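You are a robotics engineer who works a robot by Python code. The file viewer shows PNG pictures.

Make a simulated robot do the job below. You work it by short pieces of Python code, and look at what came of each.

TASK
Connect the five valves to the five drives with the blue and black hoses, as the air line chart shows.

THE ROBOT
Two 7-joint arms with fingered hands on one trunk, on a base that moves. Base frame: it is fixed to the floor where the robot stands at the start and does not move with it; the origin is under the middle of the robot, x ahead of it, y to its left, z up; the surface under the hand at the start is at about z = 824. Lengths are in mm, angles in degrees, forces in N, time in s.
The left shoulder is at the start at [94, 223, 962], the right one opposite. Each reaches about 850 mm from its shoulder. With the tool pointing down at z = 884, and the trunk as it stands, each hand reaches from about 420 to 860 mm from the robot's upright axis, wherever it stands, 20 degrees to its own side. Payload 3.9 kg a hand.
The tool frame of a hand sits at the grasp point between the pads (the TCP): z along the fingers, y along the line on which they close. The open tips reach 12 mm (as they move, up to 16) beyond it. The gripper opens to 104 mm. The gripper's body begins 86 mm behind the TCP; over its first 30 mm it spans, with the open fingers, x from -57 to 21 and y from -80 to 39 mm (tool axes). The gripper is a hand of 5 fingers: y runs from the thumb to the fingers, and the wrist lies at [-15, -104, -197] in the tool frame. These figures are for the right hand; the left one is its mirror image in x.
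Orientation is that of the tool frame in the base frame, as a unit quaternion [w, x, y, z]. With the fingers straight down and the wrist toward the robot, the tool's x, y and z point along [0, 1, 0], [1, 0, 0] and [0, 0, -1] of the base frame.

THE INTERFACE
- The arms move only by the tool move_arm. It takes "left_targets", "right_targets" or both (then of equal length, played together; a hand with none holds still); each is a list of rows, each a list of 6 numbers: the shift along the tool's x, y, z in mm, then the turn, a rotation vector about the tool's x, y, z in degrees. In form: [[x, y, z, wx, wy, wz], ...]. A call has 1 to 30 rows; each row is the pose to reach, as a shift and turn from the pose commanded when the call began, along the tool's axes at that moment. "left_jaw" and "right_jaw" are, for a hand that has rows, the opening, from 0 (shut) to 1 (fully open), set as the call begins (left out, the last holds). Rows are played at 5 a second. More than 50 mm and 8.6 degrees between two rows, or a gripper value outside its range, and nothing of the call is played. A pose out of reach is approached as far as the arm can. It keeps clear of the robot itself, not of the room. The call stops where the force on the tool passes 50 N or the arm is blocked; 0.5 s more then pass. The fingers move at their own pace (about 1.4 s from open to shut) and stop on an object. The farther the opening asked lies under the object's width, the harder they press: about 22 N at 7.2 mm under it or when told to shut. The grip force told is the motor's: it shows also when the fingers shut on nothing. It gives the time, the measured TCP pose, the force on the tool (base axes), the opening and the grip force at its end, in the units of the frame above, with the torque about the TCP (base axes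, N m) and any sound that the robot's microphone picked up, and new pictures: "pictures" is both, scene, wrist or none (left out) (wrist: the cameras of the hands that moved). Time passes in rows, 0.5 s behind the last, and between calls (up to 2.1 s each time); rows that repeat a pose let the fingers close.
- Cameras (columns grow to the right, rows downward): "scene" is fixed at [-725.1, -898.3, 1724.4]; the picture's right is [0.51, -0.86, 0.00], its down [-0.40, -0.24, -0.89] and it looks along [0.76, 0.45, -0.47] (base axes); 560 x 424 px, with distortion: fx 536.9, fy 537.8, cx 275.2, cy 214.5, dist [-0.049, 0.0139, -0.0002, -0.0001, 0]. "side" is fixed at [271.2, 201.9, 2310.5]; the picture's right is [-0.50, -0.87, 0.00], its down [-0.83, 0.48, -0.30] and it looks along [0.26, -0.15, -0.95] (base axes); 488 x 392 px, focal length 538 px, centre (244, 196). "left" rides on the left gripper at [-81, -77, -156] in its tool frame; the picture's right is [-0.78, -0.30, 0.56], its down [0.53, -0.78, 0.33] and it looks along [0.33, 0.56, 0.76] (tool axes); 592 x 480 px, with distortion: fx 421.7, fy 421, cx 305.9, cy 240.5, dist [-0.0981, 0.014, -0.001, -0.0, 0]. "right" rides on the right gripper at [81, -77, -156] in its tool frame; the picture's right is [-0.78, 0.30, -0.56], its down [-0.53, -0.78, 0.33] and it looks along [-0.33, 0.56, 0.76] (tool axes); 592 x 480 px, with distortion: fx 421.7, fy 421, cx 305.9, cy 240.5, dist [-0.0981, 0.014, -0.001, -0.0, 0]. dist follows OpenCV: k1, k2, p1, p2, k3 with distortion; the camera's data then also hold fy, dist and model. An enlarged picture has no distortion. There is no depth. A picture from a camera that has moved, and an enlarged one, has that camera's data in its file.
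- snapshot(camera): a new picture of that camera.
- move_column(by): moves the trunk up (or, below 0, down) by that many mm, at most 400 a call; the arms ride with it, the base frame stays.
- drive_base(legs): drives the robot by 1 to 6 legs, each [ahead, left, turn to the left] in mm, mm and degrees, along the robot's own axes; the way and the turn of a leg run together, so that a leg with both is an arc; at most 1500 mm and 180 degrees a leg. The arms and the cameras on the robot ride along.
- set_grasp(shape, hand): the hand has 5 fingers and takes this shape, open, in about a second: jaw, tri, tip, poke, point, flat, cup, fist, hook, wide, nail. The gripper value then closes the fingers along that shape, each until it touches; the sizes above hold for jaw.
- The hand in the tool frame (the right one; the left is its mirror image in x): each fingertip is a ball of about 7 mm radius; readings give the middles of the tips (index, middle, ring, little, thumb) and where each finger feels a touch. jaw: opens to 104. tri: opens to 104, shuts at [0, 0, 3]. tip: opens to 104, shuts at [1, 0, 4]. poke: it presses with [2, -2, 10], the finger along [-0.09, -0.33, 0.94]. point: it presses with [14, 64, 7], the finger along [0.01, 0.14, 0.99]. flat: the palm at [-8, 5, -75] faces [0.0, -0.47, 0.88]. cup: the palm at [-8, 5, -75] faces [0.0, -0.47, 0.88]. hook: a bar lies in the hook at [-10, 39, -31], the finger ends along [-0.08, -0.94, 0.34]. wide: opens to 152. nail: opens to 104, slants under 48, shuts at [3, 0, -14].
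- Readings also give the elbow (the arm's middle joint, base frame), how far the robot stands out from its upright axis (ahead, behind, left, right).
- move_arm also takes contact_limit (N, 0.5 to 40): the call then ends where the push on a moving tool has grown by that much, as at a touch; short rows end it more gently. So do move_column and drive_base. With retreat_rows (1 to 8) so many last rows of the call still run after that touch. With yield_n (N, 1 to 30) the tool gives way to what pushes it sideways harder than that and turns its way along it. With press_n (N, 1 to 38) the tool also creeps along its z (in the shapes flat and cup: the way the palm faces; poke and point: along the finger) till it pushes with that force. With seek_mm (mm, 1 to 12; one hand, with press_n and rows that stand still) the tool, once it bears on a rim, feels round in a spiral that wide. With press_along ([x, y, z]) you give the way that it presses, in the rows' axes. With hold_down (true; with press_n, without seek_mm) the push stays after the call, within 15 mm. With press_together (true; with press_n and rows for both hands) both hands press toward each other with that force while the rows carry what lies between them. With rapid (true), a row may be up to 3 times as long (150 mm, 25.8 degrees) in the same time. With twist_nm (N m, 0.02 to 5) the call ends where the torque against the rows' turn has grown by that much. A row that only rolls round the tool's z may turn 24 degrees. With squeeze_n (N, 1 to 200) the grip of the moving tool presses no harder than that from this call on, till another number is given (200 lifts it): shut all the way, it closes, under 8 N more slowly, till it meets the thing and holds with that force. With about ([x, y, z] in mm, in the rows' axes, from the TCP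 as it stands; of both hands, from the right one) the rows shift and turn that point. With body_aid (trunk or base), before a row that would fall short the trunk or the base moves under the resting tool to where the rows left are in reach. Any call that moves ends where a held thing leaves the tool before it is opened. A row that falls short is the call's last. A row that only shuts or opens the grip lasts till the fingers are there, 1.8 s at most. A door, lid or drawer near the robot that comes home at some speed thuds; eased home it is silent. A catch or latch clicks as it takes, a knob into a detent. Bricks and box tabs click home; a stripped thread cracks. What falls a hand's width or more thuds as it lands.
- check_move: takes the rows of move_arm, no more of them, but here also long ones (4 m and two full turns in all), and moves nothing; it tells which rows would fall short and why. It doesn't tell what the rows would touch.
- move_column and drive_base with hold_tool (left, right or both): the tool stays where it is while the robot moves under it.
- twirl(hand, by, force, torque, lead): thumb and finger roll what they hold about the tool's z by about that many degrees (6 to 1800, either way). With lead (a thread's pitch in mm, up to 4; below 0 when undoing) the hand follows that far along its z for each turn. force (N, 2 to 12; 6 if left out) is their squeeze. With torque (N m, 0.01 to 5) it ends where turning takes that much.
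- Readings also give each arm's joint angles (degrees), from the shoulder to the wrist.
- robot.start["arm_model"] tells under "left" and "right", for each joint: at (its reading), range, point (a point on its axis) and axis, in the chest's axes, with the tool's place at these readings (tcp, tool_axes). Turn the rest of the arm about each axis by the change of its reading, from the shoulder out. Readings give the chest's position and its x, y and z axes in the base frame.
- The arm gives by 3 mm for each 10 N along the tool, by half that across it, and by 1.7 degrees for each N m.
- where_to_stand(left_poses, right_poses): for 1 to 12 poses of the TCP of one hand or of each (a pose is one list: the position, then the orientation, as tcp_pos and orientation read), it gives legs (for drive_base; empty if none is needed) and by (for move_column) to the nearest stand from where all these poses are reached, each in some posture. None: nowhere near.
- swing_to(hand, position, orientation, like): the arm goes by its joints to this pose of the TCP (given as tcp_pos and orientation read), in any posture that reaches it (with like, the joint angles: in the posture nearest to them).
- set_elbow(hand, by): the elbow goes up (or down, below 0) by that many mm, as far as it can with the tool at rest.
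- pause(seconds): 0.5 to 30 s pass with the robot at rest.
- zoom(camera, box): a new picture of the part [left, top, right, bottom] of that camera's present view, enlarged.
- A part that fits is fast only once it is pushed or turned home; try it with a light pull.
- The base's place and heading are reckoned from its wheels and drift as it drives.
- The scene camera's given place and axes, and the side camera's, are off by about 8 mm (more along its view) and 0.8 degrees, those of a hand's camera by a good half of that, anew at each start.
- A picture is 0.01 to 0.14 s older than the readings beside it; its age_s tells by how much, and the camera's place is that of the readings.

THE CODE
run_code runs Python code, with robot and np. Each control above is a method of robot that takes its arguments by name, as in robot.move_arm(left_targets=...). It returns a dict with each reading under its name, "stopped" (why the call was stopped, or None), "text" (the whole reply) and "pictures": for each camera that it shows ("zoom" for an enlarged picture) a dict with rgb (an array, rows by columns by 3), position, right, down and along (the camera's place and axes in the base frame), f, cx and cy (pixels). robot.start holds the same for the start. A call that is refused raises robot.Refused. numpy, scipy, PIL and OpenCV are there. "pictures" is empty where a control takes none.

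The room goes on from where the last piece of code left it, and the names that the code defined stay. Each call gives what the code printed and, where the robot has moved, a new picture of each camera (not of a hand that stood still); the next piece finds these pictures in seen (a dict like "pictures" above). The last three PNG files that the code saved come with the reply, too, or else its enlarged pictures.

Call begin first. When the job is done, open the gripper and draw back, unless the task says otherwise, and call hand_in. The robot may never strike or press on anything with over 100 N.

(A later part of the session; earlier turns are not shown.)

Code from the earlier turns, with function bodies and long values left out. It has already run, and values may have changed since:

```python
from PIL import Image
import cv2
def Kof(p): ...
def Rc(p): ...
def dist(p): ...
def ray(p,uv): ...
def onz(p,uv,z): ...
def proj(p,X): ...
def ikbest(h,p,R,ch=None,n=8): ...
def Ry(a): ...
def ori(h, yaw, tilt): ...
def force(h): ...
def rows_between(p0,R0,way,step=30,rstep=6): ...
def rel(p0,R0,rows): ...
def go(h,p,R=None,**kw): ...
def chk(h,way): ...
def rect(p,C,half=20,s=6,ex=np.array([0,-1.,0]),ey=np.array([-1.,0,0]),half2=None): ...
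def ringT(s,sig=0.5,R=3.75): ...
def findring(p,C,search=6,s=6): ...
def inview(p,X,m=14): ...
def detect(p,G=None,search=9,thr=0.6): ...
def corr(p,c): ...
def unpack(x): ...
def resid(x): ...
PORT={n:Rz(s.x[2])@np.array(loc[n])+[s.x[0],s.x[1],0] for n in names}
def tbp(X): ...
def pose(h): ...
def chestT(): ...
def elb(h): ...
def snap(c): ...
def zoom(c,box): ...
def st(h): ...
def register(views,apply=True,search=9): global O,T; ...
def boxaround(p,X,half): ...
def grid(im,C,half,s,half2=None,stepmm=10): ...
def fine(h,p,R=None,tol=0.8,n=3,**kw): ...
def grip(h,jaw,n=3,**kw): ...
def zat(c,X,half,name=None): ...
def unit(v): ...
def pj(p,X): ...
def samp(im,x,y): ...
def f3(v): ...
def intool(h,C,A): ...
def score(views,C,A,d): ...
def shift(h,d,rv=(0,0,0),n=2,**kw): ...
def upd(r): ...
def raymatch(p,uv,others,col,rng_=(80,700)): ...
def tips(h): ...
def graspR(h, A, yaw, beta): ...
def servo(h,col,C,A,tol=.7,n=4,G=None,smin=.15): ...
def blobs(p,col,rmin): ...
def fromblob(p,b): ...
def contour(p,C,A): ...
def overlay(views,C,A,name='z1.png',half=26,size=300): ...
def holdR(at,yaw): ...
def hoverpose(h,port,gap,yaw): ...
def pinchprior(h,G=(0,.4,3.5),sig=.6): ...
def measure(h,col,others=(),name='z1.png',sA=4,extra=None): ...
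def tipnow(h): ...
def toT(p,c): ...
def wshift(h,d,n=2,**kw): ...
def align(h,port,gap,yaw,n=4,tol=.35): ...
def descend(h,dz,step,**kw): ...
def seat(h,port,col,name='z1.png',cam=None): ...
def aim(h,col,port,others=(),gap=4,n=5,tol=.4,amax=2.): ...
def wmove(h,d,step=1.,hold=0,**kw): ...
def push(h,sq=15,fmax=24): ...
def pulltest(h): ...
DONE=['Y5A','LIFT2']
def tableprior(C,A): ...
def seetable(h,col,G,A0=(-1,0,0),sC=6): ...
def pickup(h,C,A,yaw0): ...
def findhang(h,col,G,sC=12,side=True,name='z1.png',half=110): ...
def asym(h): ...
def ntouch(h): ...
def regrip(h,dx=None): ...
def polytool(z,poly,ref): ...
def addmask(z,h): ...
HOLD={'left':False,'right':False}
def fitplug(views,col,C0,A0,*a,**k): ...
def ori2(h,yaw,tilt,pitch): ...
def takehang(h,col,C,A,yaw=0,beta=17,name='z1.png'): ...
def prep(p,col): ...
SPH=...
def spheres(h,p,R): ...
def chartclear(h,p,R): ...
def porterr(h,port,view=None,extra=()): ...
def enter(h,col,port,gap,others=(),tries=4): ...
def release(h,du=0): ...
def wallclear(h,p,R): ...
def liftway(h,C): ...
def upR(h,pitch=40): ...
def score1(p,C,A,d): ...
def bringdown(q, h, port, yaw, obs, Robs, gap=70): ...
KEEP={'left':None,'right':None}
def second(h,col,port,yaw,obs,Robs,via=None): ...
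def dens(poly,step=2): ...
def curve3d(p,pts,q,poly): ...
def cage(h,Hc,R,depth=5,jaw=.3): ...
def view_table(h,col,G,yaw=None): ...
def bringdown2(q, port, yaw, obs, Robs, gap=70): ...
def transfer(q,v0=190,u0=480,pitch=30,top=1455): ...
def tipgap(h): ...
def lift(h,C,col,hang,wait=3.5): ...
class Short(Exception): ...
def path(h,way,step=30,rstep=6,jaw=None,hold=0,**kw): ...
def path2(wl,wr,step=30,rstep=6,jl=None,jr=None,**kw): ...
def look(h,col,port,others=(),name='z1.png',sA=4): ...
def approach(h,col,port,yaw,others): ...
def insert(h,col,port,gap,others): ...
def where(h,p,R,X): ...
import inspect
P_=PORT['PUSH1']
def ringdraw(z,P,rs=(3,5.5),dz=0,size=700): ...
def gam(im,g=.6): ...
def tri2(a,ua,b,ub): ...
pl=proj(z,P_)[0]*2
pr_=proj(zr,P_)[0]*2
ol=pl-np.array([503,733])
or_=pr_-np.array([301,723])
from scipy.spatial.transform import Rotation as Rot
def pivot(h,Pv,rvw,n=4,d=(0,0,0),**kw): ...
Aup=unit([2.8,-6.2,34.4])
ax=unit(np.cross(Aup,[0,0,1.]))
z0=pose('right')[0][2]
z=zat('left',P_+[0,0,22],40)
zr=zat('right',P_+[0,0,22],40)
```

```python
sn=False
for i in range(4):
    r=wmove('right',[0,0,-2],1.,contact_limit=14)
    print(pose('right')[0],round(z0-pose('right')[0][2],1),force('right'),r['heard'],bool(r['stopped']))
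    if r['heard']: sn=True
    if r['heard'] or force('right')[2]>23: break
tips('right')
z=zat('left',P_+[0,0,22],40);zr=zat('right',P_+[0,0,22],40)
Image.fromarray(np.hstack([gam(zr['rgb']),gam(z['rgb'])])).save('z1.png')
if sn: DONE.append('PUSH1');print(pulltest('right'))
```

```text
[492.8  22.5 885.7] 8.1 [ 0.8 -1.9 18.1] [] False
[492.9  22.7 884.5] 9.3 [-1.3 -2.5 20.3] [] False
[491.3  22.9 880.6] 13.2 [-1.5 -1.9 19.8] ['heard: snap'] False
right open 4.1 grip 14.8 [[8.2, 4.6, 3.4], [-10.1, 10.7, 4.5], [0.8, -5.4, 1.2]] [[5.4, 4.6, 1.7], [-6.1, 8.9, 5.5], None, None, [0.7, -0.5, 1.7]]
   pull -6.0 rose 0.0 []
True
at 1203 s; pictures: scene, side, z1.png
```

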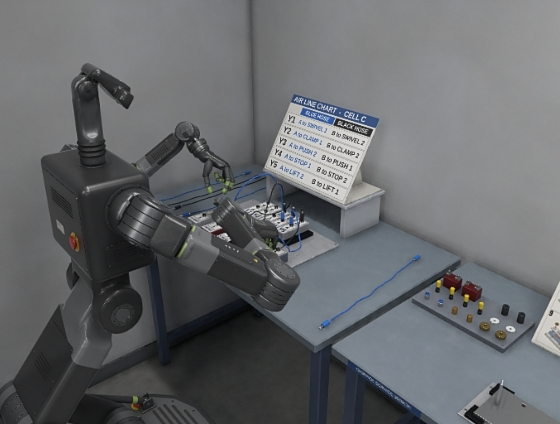

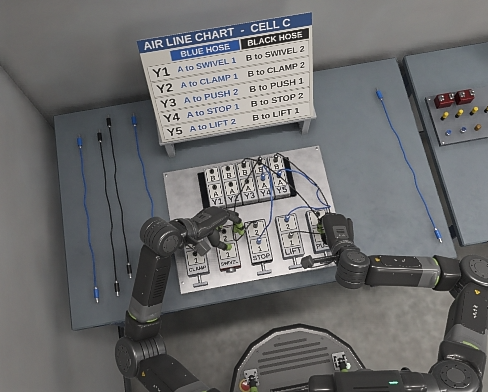

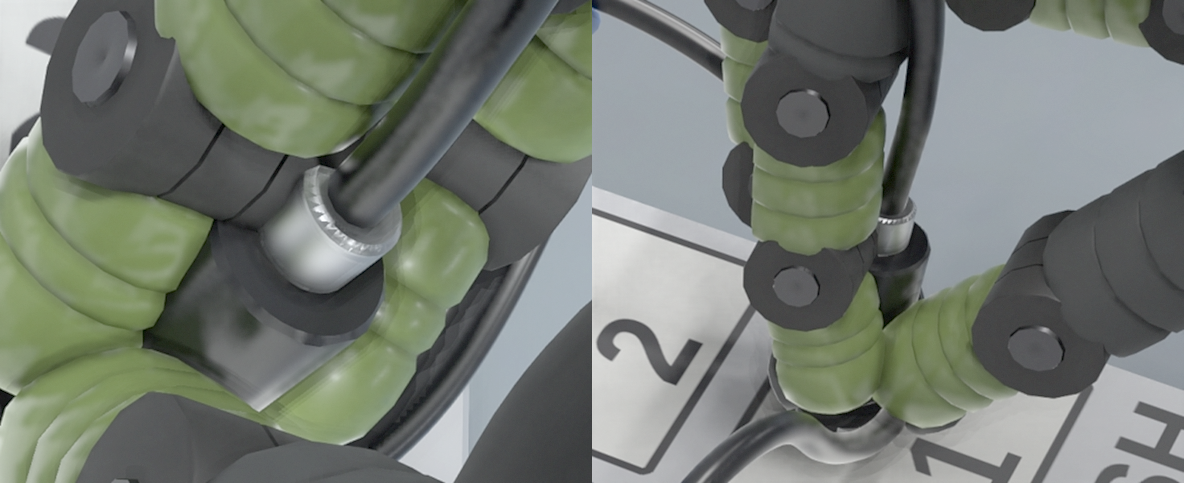

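```python
KEEP['right']=None
grip('right',.2,n=3);HOLD['right']=False
wmove('right',[0,0,14],3,contact_limit=6);print(force('right'))
release('right',du=-25);st('right')
p,R=pose('right');go('right',p+[-10,-40,60],ori('right',0,30),step=15,contact_limit=6);st('right')
seat('right','PUSH1','black')
Image.fromarray(snap('left')['rgb']).save('z2.png')
```

```text
[-0.2  0.5  0.4]
STOPPED stopped in row 9 (right hand): the force on the tool changed by as muc
right [473.4  -9.8 930.5] F [ 1.2  5.8 -1.7] open 21.2 grip 0.0 q [54.8, 43.1, -64.5, 132.6, 22.8, -94.8, 81.6] elb [ 266.6 -315.4 1031.3]
STOPPED stopped in row 2 (right hand): the force on the tool changed by as muc
right [473.6 -11.  934.7] F [ 1.1  7.5 -1.9] open 21.3 grip 0.1 q [53.9, 45.6, -61.9, 133.1, 26.5, -90.6, 81.0] elb [ 260.8 -325.  1035.7]
  seat PUSH1 gap -1.53 tilt [-0.052, 0.038, -0.998] score 0.49 rings 1
at 1212 s; pictures: scene, right, side, z1.png, z2.png
```

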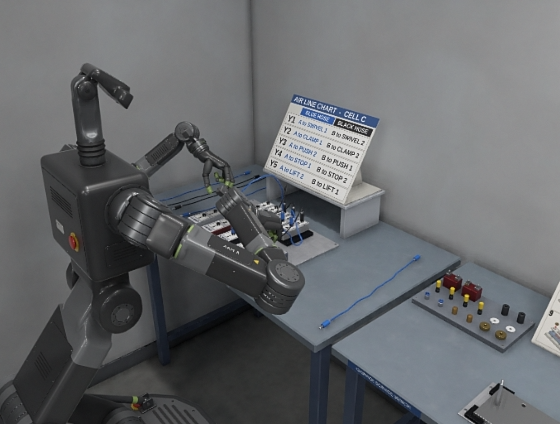

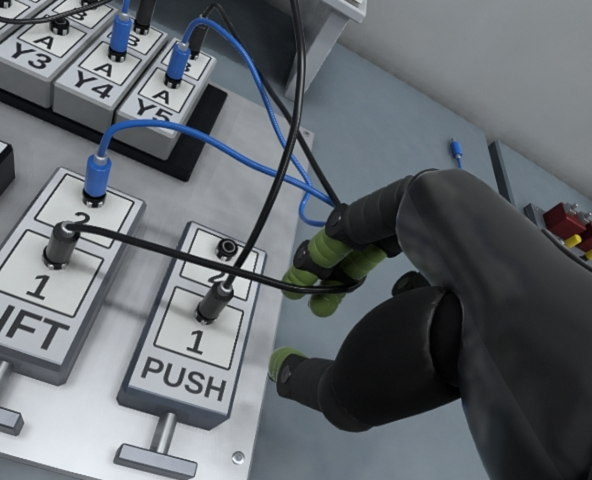

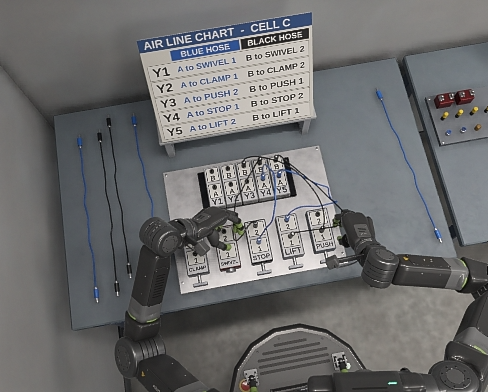

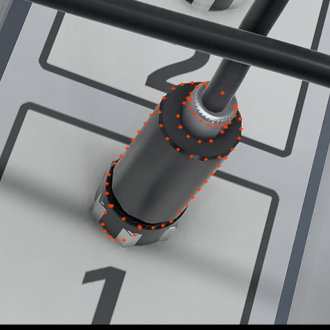

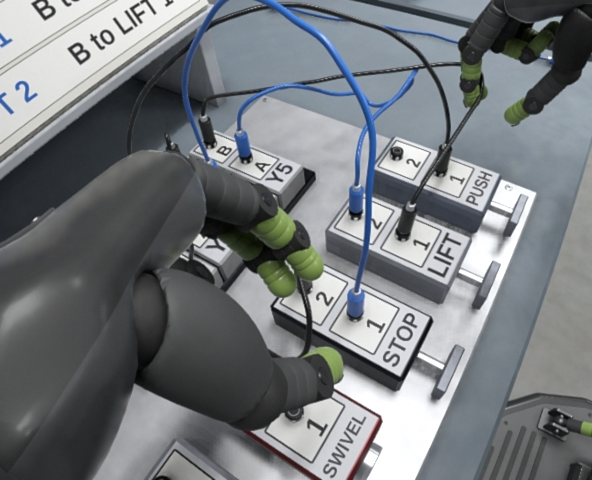

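```python
wmove('right',[14,8,-2],3);print(force('right'))
wmove('right',[10,0,0],3);grip('right',.45,n=3);print(force('right'))
Image.fromarray(snap('right')['rgb']).save('z1.png')
r=wmove('right',[8,0,45],5,contact_limit=3);print(force('right'),r['stopped']);st('right')
Image.fromarray(snap('left')['rgb']).save('z2.png')
```

```text
[ 0.2  2.8 -0.6]
[-0.1  0.3 -1. ]
[ 0.4  3.2 -2.8] stopped in row 10 (right hand): the force on the tool changed by as much as was asked; the commanded pose now lies on the row's line, as far along as the tool got
right [505.3  -4.4 975.7] F [ 0.4  3.2 -2.8] open 47.1 grip 0.0 q [60.0, 41.4, -57.9, 127.4, 32.8, -93.4, 76.7] elb [ 289.5 -307.  1047.2]
at 1220 s; pictures: scene, right, side, z1.png, z2.png
```

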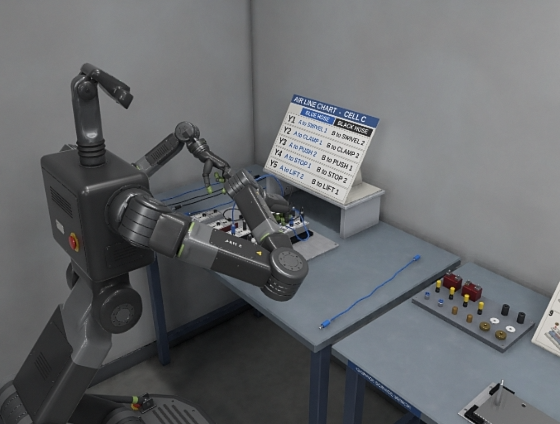

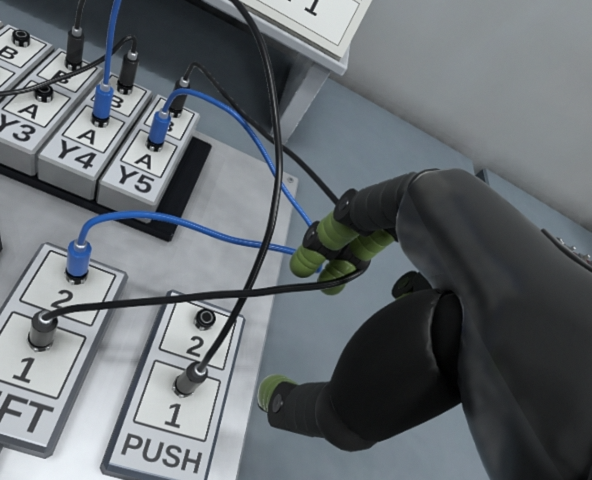

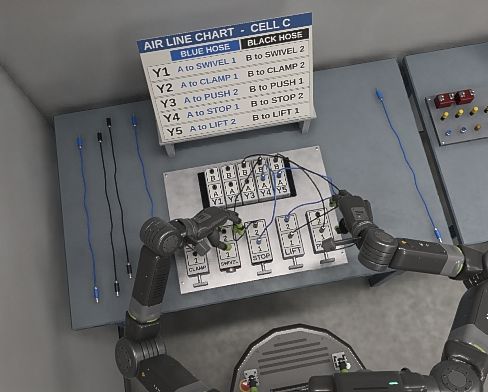

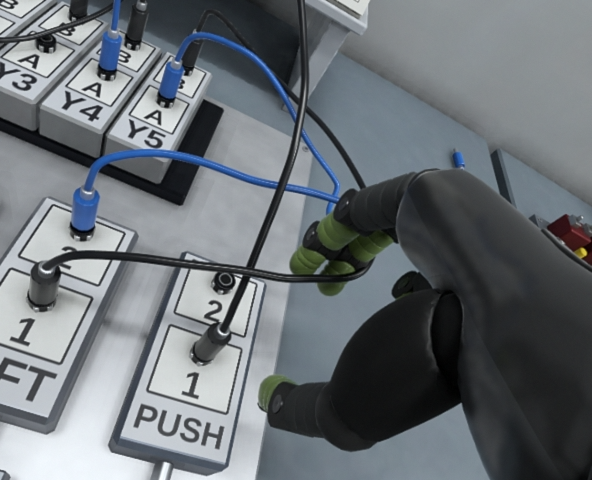

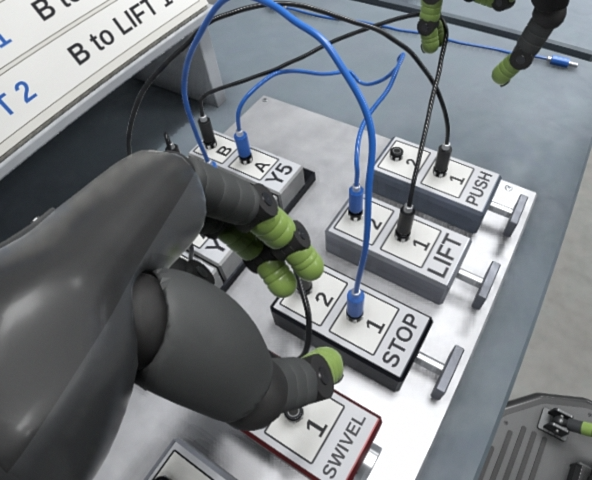

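```python
p,R=pose('right')
R2=ori('right',-10,55);print(R2[:,2])
r=go('right',p+[22,4,-8],R2,step=5,rstep=4,contact_limit=5);st('right')
Image.fromarray(snap('right')['rgb']).save('z1.png')
p,R=pose('right');r=go('right',p+[12,-22,28],R2,step=5,contact_limit=3);st('right')
Image.fromarray(snap('left')['rgb']).save('z2.png')
```

```text
[ 0.1  0.8 -0.6]
right [526.9  -3.3 968.4] F [-0.1  0.3  0.3] open 47.0 grip 0.1 q [35.0, 54.8, -41.2, 120.2, 46.5, -40.7, 85.3] elb [ 182.4 -365.1 1015.1]
right [537.8 -25.2 996.3] F [0.7 0.5 0.4] open 47.0 grip 0.1 q [39.3, 58.1, -40.2, 118.6, 55.6, -41.2, 81.3] elb [ 186.  -375.1 1036.5]
at 1225 s; pictures: scene, right, side, z1.png, z2.png
```

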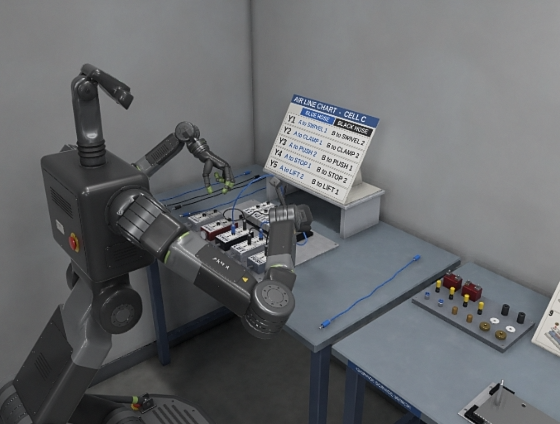

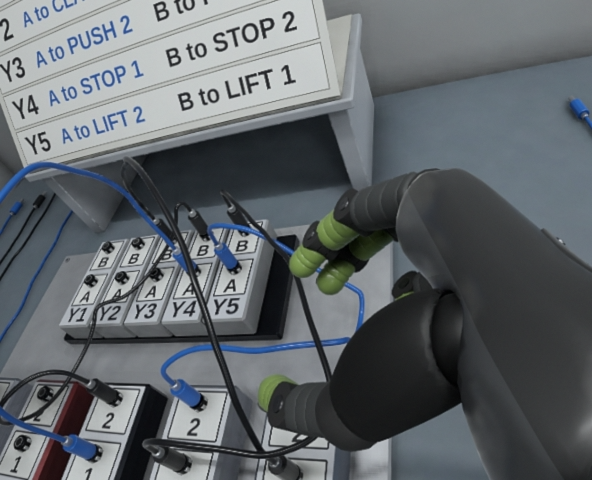

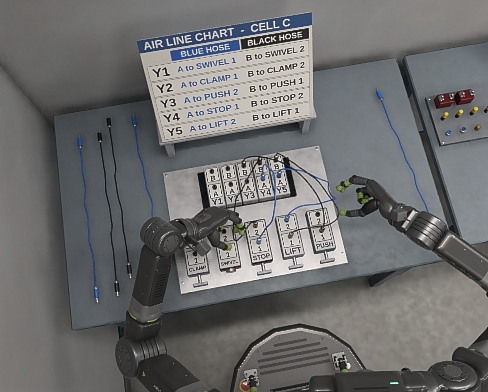

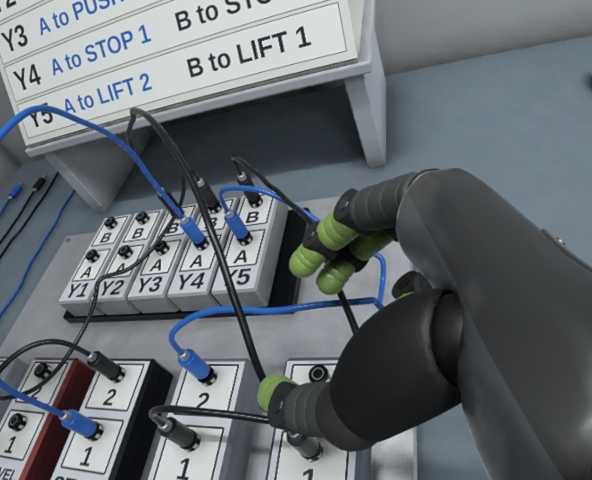

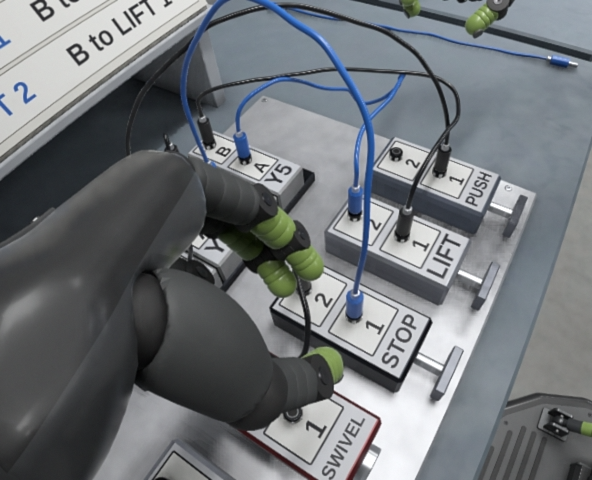

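```python
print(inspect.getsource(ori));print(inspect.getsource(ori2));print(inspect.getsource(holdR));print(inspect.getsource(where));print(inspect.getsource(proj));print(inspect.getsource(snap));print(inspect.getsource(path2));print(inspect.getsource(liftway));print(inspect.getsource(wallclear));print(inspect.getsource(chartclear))
X0=np.array([600,150,930.])
for h,p,R in [('right',[540,-40,1100],ori('right',0,45)),('right',[640,-60,1080],ori('right',30,45)),('right',[520,60,1160],ori('right',0,15)),('left',[540,340,1100],ori('left',0,45)),('left',[640,380,1080],ori('left',-30,45)),('left',[500,280,1160],ori('left',0,15))]:
    print(h,p,[np.round(where(h,np.array(p,float),R,X)).tolist() for X in (X0,PORT['PUSH2'],PORT['Y3A'],PORT['SWIVEL2'])],chk(h,[(np.array(p,float),R)])[:30],chartclear(h,np.array(p,float),R))
```

```text
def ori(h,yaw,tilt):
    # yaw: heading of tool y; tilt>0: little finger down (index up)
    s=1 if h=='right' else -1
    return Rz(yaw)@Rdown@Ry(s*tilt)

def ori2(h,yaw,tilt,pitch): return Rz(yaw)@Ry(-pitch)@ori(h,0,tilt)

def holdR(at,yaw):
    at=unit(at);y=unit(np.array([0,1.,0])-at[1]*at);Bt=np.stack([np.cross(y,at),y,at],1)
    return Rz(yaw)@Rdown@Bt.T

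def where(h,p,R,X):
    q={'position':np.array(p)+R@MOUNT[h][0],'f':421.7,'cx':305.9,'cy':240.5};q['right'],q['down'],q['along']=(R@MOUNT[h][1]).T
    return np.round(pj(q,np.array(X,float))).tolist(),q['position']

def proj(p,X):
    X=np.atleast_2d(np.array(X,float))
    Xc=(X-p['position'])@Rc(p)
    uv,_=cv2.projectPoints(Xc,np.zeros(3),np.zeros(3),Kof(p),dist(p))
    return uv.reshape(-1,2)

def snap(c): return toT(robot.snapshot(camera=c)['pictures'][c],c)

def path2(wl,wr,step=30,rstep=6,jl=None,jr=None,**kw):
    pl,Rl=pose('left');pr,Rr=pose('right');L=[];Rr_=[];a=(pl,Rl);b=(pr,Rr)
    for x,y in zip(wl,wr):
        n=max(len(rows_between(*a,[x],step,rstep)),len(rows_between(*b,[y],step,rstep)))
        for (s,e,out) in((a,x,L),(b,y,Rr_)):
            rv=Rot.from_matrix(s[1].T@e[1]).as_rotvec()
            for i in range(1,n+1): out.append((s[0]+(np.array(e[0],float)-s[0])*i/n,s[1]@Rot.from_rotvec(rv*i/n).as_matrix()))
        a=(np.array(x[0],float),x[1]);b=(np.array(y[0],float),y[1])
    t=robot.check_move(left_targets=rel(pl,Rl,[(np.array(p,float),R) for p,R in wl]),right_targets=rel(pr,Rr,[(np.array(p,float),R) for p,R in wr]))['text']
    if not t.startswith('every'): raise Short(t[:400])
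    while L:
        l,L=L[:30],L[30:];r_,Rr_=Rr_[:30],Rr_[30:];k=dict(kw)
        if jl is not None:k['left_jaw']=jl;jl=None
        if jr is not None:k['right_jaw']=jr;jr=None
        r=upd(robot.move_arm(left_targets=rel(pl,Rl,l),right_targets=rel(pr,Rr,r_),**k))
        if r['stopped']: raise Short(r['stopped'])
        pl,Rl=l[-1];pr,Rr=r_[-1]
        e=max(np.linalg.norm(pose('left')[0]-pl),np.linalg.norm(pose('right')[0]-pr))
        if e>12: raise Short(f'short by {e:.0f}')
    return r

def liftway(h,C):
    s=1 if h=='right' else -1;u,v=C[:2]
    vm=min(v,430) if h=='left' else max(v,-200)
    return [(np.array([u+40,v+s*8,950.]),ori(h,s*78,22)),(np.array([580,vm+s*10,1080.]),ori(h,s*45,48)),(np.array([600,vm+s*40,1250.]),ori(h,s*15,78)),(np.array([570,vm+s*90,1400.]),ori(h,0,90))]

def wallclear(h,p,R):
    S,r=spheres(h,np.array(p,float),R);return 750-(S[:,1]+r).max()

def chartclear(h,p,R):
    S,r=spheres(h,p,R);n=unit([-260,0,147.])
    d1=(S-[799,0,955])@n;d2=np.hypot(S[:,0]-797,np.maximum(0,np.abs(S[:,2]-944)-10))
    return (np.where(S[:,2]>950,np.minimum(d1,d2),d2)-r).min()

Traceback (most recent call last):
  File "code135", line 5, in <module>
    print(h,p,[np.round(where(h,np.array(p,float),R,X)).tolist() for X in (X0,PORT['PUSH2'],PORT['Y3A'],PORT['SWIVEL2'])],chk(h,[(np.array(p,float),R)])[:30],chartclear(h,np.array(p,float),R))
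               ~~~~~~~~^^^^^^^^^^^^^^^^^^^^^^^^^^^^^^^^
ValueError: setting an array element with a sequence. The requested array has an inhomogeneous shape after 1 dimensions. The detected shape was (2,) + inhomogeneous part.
at 1225 s; pictures: none, as the robot has not moved
```

```python
for h,p,R in [('right',[540,-40,1100],ori('right',0,45)),('right',[640,-60,1080],ori('right',30,45)),('right',[520,40,1160],ori('right',0,20)),('left',[540,340,1100],ori('left',0,45)),('left',[640,380,1080],ori('left',-30,45)),('left',[500,280,1160],ori('left',0,20))]:
    print(h,p,[where(h,np.array(p,float),R,X)[0] for X in (X0,PORT['PUSH2'],PORT['Y3A'],PORT['SWIVEL2'])],where(h,np.array(p,float),R,X0)[1],chk(h,[(np.array(p,float),R)])[:30],round(chartclear(h,np.array(p,float),R)))
```

```text
right [540, -40, 1100] [[165.0, 312.0], [280.0, 422.0], [178.0, 272.0], [59.0, 358.0]] [ 464.2  -93.2 1269.3] every row is in reach
right fi 264
right [640, -60, 1080] [[151.0, 290.0], [197.0, 453.0], [203.0, 250.0], [79.0, 281.0]] [ 600.9 -143.9 1249.3] every row is in reach
right fi 135
right [520, 40, 1160] [[165.0, 289.0], [256.0, 403.0], [157.0, 240.0], [15.0, 308.0]] [ 444.2   63.4 1335.9] every row is in reach
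right fi 317
left [540, 340, 1100] [[445.0, 306.0], [547.0, 353.0], [360.0, 281.0], [322.0, 421.0]] [ 463.   389.8 1263.6] every row is in reach
left fin 264
left [640, 380, 1080] [[469.0, 272.0], [535.0, 268.0], [369.0, 281.0], [422.0, 437.0]] [ 598.2  461.7 1243.6] every row is in reach
left fin 135
left [500, 280, 1160] [[454.0, 259.0], [595.0, 279.0], [386.0, 246.0], [359.0, 376.0]] [ 423.   256.  1329.3] every row is in reach
left fin 334
at 1225 s; pictures: scene, side
```

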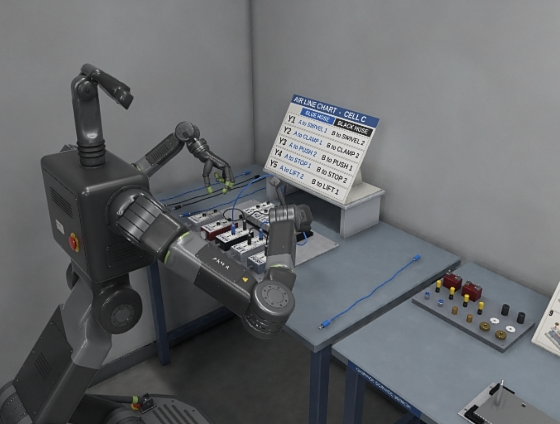

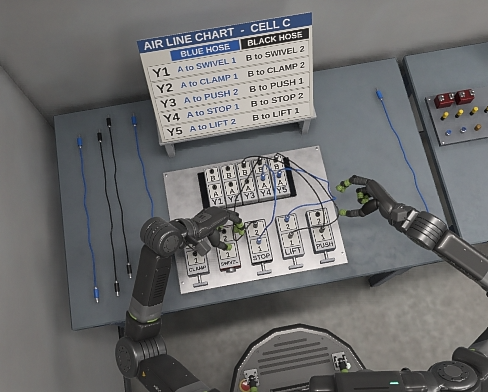

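```python
A_=lambda *a:np.array(a,float)
VIEWS=[]
def two(pl,Rl,pr,Rr,**k):
    path2([(np.array(pl,float),Rl)],[(np.array(pr,float),Rr)],step=20,**k)
go('left',[490,330,1060],ori('left',-20,35),step=15)
for (pl,Rl,pr,Rr) in [([540,360,1100],ori('left',0,42),[540,-50,1100],ori('right',0,42)),([640,390,1090],ori('left',-32,42),[640,-70,1090],ori('right',28,42)),([480,290,1160],ori('left',-5,22),[490,30,1160],ori('right',3,20))]:
    two(pl,Rl,pr,Rr,jl=.3,jr=.3);upd(robot.pause(seconds=.5))
    VIEWS+= [snap('left'),snap('right')]
Image.fromarray(np.vstack([np.hstack([VIEWS[i]['rgb'] for i in (0,2,4)]),np.hstack([VIEWS[i]['rgb'] for i in (1,3,5)])])).save('z1.png')
```

```text
at 1235 s; pictures: scene, right, left, side, z1.png
```

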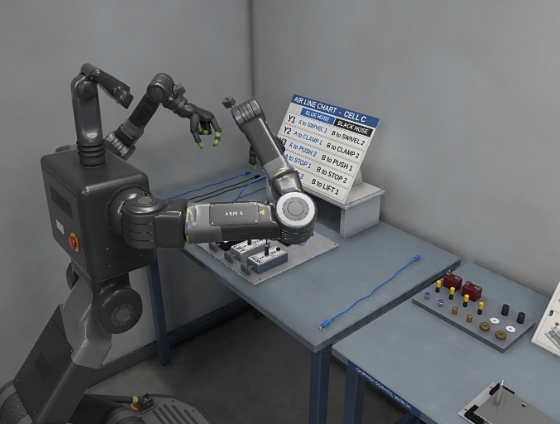

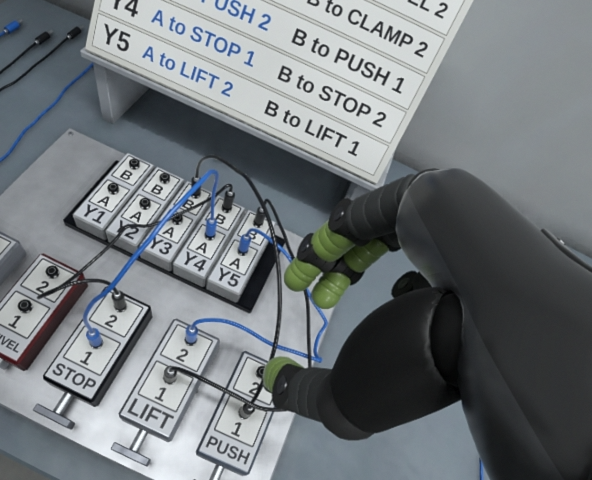

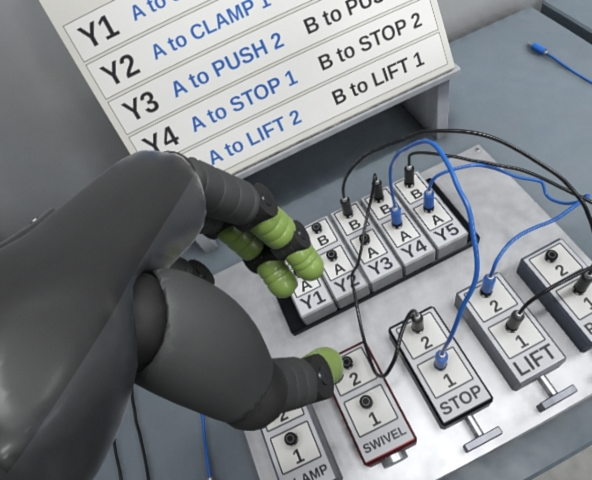

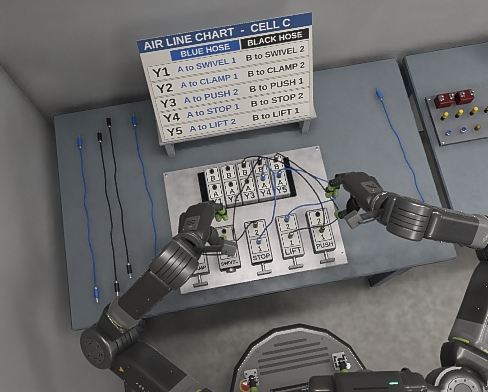

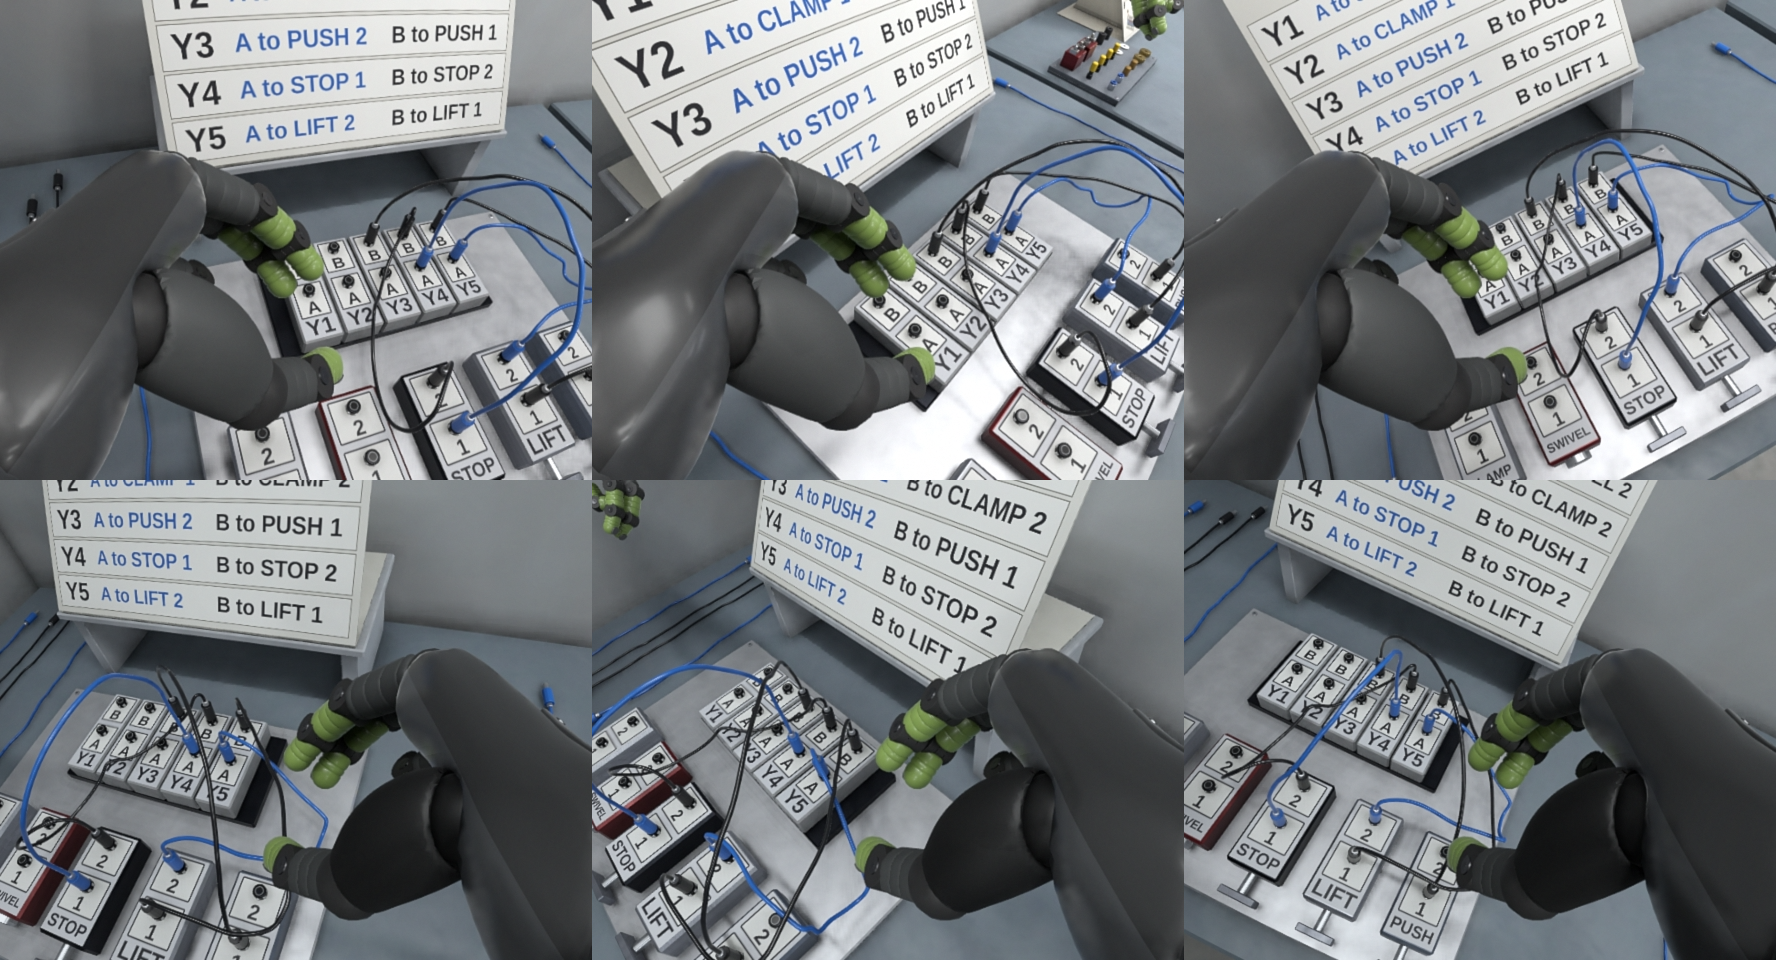

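```python
def hosemap(v,col):
    im=cv2.GaussianBlur(v['rgb'].astype(np.float32),(0,0),.7)
    if col=='blue':
        b=(im[...,2]-im[...,0])/(im[...,2]+20);m=np.clip((b-.3)/.15,0,1)
    else:
        g=im.mean(2);cl=cv2.morphologyEx(g,cv2.MORPH_CLOSE,cv2.getStructuringElement(cv2.MORPH_ELLIPSE,(13,13)))
        m=np.clip(((cl-g)/(cl+10)-.15)/.25,0,1)*np.clip((95-g)/25,0,1)*((im[...,2]-im[...,0])/(im[...,2]+20)<.25)
    return cv2.dilate(m.astype(np.float32),np.ones((3,3)))
def handmask(c):
    m=np.zeros((480,592),np.uint8)
    poly=np.array([(592,240),(450,165),(345,190),(283,260),(283,295),(345,320),(325,360),(258,355),(258,410),(350,445),(465,410),(490,480),(592,480)])
    if c=='left': poly=np.array([(0,240),(130,148),(200,155),(270,180),(328,260),(300,300),(270,335),(345,345),(345,400),(250,435),(135,400),(110,480),(0,480)])
    cv2.fillPoly(m,[poly],1);return m>0
def carve(V,col,lo=(440,-90,872),hi=(790,430,1130),d=3.,need=4):
    g=np.stack(np.meshgrid(*[np.arange(a,b,d) for a,b in zip(lo,hi)],indexing='ij'),-1).reshape(-1,3).astype(np.float32)
    S=np.zeros(len(g),np.float32);N=np.zeros(len(g),np.float32)
    for v in V:
        M=hosemap(v,col);hm=handmask(v['cam']) if v['cam'] in('left','right') and 'dist' in v else np.zeros(M.shape,bool)
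        Xc=(g-v['position'])@Rc(v);x=Xc[:,0]/Xc[:,2];y=Xc[:,1]/Xc[:,2];r2=x*x+y*y;k=dist(v);f=1+k[0]*r2+k[1]*r2*r2;K=Kof(v)
        px=np.round(K[0,0]*x*f+K[0,2]).astype(int);py=np.round(K[1,1]*y*f+K[1,2]).astype(int)
        ok=(Xc[:,2]>40)&(px>=0)&(px<M.shape[1])&(py>=0)&(py<M.shape[0])&(r2<1.3);px=np.where(ok,px,0);py=np.where(ok,py,0);ok&=~hm[py,px]
        S+=ok*M[py,px];N+=ok
    sel=(N>=need)&(S/np.maximum(N,1)>.78)
    return g[sel]
def plotmap(cl,name='z1.png',extra=()):
    k=2;W,H=int(560*k),int(380*k);im=np.full((H+int(280*k),W,3),255,np.uint8)
    def xy(u,v): return int((440-v)*k),int((800-u)*k)
    for u in range(450,801,50): cv2.line(im,xy(u,440),xy(u,-120),(225,225,225));cv2.putText(im,str(u),xy(u,438),0,.4,(0,0,0))
    for v in range(-100,441,50): cv2.line(im,(xy(0,v)[0],0),(xy(0,v)[0],im.shape[0]),(225,225,225));cv2.putText(im,str(v),xy(425,v),0,.4,(0,0,0))
    for z_ in range(900,1121,50): y=H+int((1135-z_)*k);cv2.line(im,(0,y),(W,y),(225,225,225));cv2.putText(im,str(z_),(2,y),0,.4,(0,0,0))
    for col,P in cl.items():
        for q in P[np.argsort(P[:,2])]:
            t=np.clip((q[2]-870)/220,0,1);c=cv2.applyColorMap(np.uint8([[255*t]]),cv2.COLORMAP_JET)[0,0][::-1].tolist()
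            cv2.circle(im,xy(q[0],q[1]),3 if col=='blue' else 2,c,-1)
            cv2.circle(im,(xy(0,q[1])[0],H+int((1135-q[2])*k)),2,(0,90,255) if col=='blue' else (0,0,0),-1)
    for n,p in PORT.items(): cv2.circle(im,xy(*p[:2]),12,(0,150,0) if n in DONE else (255,0,0),1);cv2.putText(im,n,xy(p[0]-12,p[1]+12),0,.4,(0,0,0))
    Image.fromarray(im).save(name)
print(VIEWS[0].keys())
CL={c:carve(VIEWS,c,need=3) for c in('blue','black')};print({c:len(x) for c,x in CL.items()});plotmap(CL)
```

```text
dict_keys(['position', 'right', 'down', 'along', 'f', 'cx', 'cy', 'fy', 'dist', 'model', 'age_s', 'rgb', 'cam', 'tool'])
{'blue': 1751, 'black': 3762}
at 1235 s; pictures: z1.png
```

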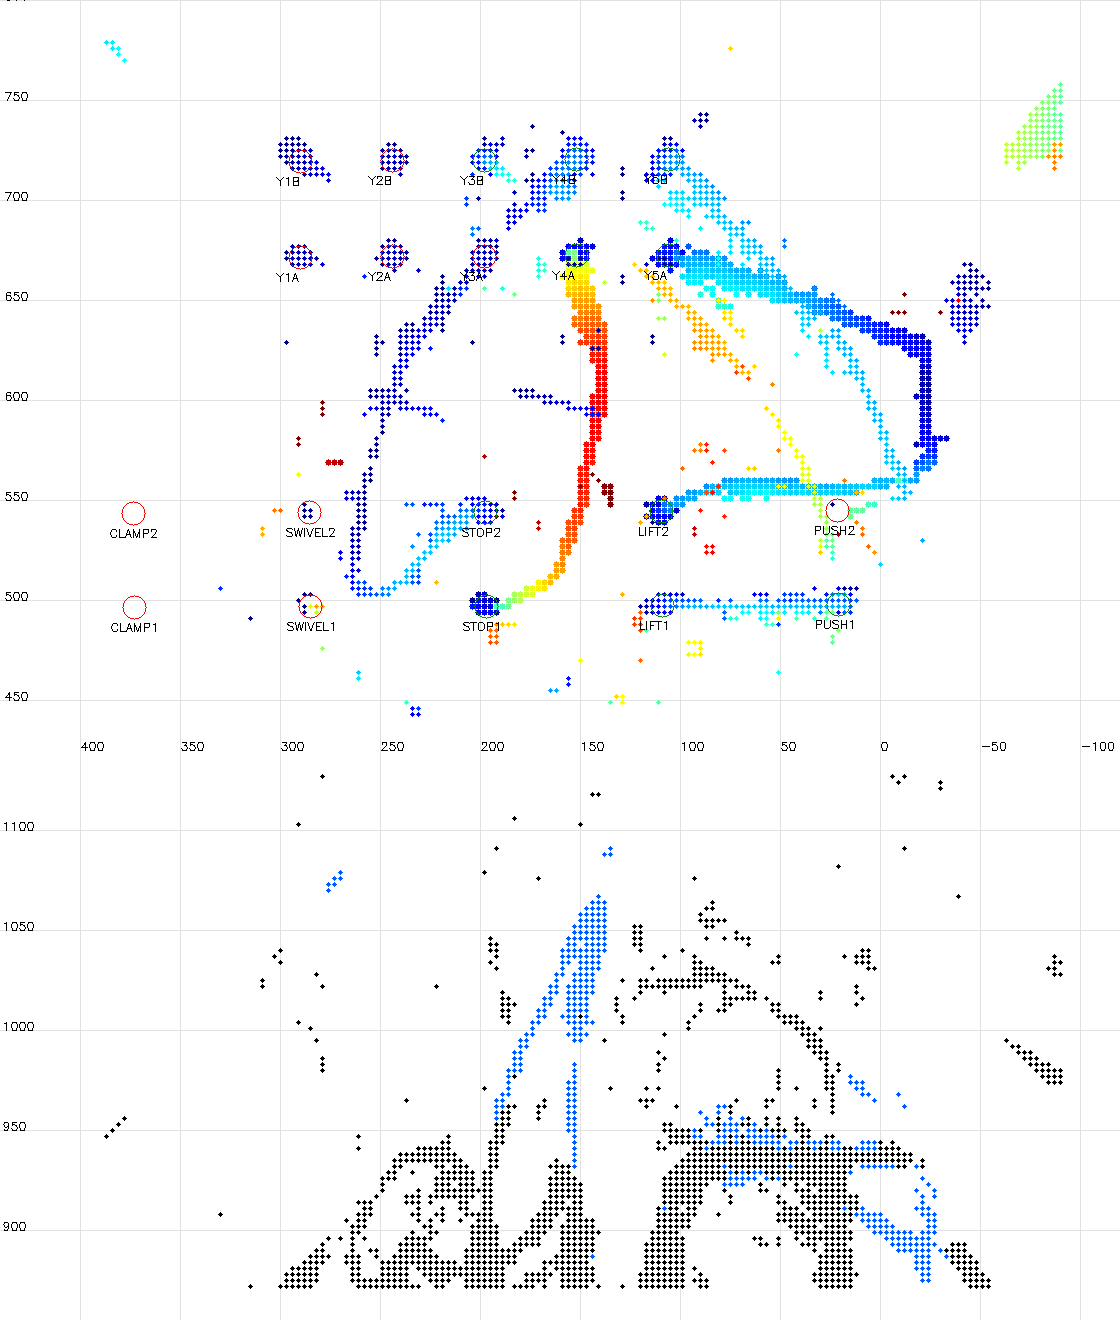

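```python
a=zat('left',[620,215,890],135);b=zat('right',[620,215,890],135)
Image.fromarray(np.hstack([gam(a['rgb'],.8),gam(b['rgb'],.8)])).resize((1776,int(a['rgb'].shape[0]*1.5))).save('z1.png')
```

```text
at 1235 s; pictures: z1.png
```

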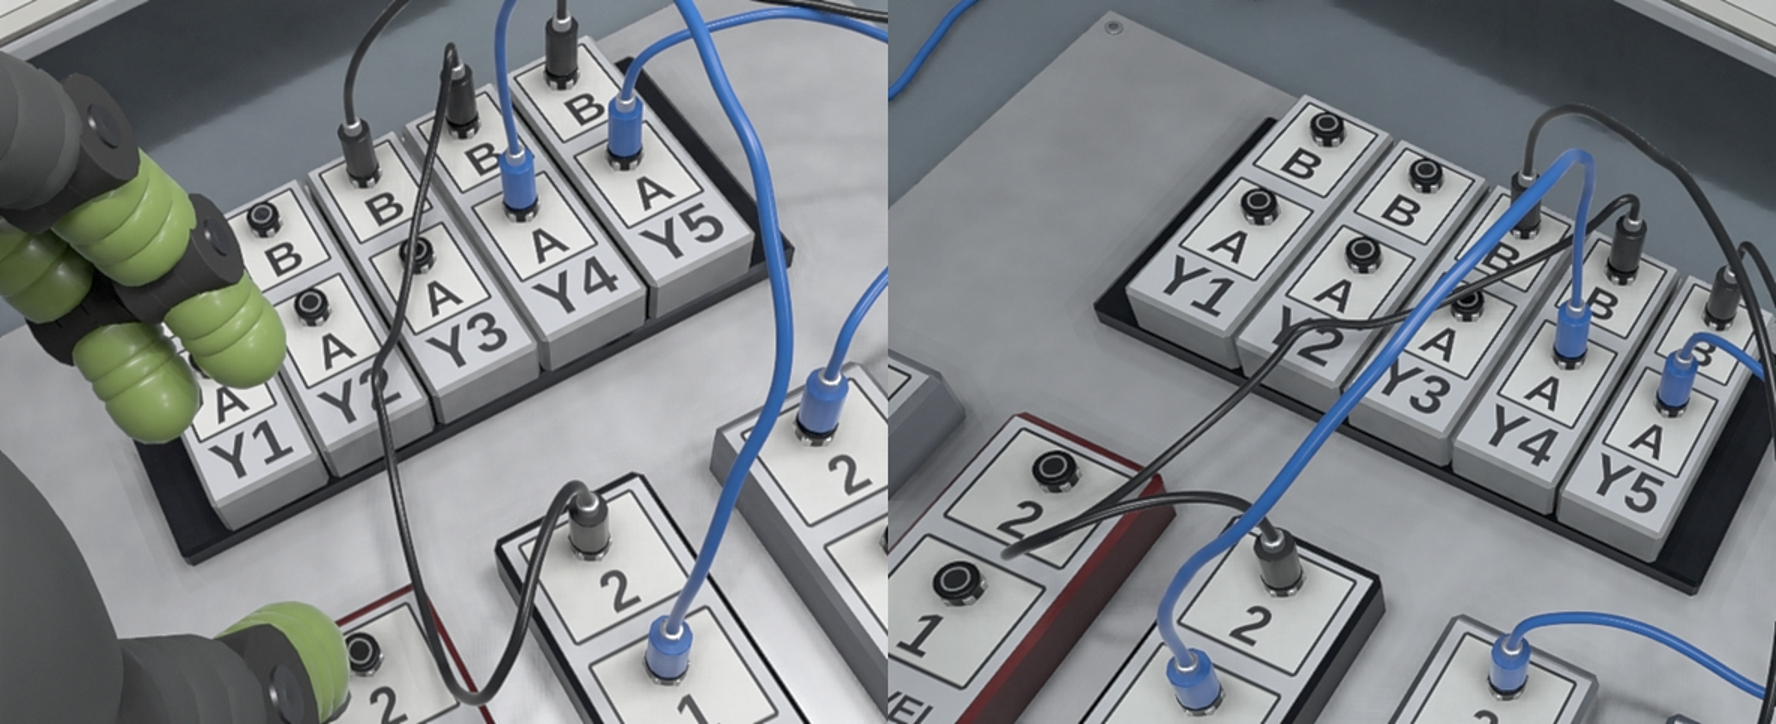

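```python
ptsL=np.array([(451,46),(440,100),(425,180),(410,252),(402,310),(382,365),(380,420),(395,510),(418,600),(440,665),(470,698),(500,670),(525,600),(550,520),(578,485)])/1.5
polyR=(np.array([(1632,198),(1600,215),(1560,242),(1500,275),(1440,305),(1400,318),(1350,325),(1310,325),(1290,338),(1270,370),(1200,425),(1150,470),(1100,508),(1050,535),(1010,553)])-[888,0])/1.5
polyR2=(np.array([(1010,553),(1050,530),(1100,510),(1150,498),(1200,497),(1245,508),(1270,535)])-[888,0])/1.5
c1=curve3d(a,ptsL[:11],b,polyR);c2=curve3d(a,ptsL[10:],b,polyR2)
print(SPH)
```

```text
[300.7  30.7] [719. 153. 923.] 0.0
[293.3  66.7] [707. 165. 911.] 0.1
[283.3 120. ] [689. 183. 892.] 0.4
[273.3 168. ] [671. 201. 878.] 0.3
[268.  206.7] [648. 215. 881.] 0.2
[254.7 243.3] [623. 234. 897.] 0.2
[253.3 280. ] [612. 242. 880.] 0.1
[263.3 340. ] [582. 253. 872.] 0.4
[278.7 400. ] [550. 260. 869.] 0.3
[293.3 443.3] [524. 264. 880.] 0.2
[313.3 465.3] [505. 261. 902.] 0.1
[313.3 465.3] [505. 261. 902.] 0.2
[333.3 446.7] [504. 250. 923.] 0.3
[350. 400.] [514. 235. 937.] 0.3
[366.7 346.7] [532. 217. 936.] 0.2
[385.3 323.3] [541. 203. 927.] 0.1
[[  12.   35.  -92.   16.]
 [ -45.   30.  -88.   16.]
 [ -25.   35.  -50.   11.]
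 [ -42.   30.  -55.   11.]
 [   9.   38.  -40.   11.]
 [  -9.   38.  -40.   11.]
 [ -15.   10. -125.   32.]
 [ -15. -104. -197.   55.]
 [  81.  -77. -156.   25.]
 [   0.  -50.  -55.   15.]]
at 1235 s; pictures: none, as the robot has not moved
```

```python
RL=ori('left',0,32)
path('left',[(A_(590,310,1020),RL),(A_(632,275,925),RL)],step=20,jaw=0,squeeze_n=3)
r=path('left',[(A_(632,268,892),RL)],step=6,contact_limit=4);tips('left');st('left')
def vz(X,half,cams=('left','right'),name='z1.png',g=.8):
    vs=[zat(c,X,half) for c in cams];m=min(v['rgb'].shape[0] for v in vs)
    Image.fromarray(np.hstack([gam(v['rgb'][:m],g) for v in vs])).save(name);return vs
vz([640,215,890],90,name='z1.png')
r=path('left',[(A_(622,225,890),RL),(A_(612,195,886),RL)],step=6,contact_limit=4);st('left')
vs=vz([640,200,890],90,name='z2.png')
```

```text
left open 0.0 grip 2.4 [[-9.0, 3.2, 4.4], [8.9, 3.1, 3.9], [-0.2, -5.9, 3.4]] None
left [633.3 267.8 894.5] F [ 0.1 -0.7  0. ] open 0.0 grip 2.4 q [45.0, 33.5, -35.9, 87.3, 54.7, -59.6, 39.4] elb [265.1 512.3 982.2]
left [612.9 195.  885.9] F [-0.7 -0.6  0.4] open 0.0 grip 3.3 q [43.7, 27.9, -40.3, 92.7, 44.3, -60.5, 49.5] elb [268.2 486.4 965.4]
at 1244 s; pictures: scene, left, side, z1.png, z2.png
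```

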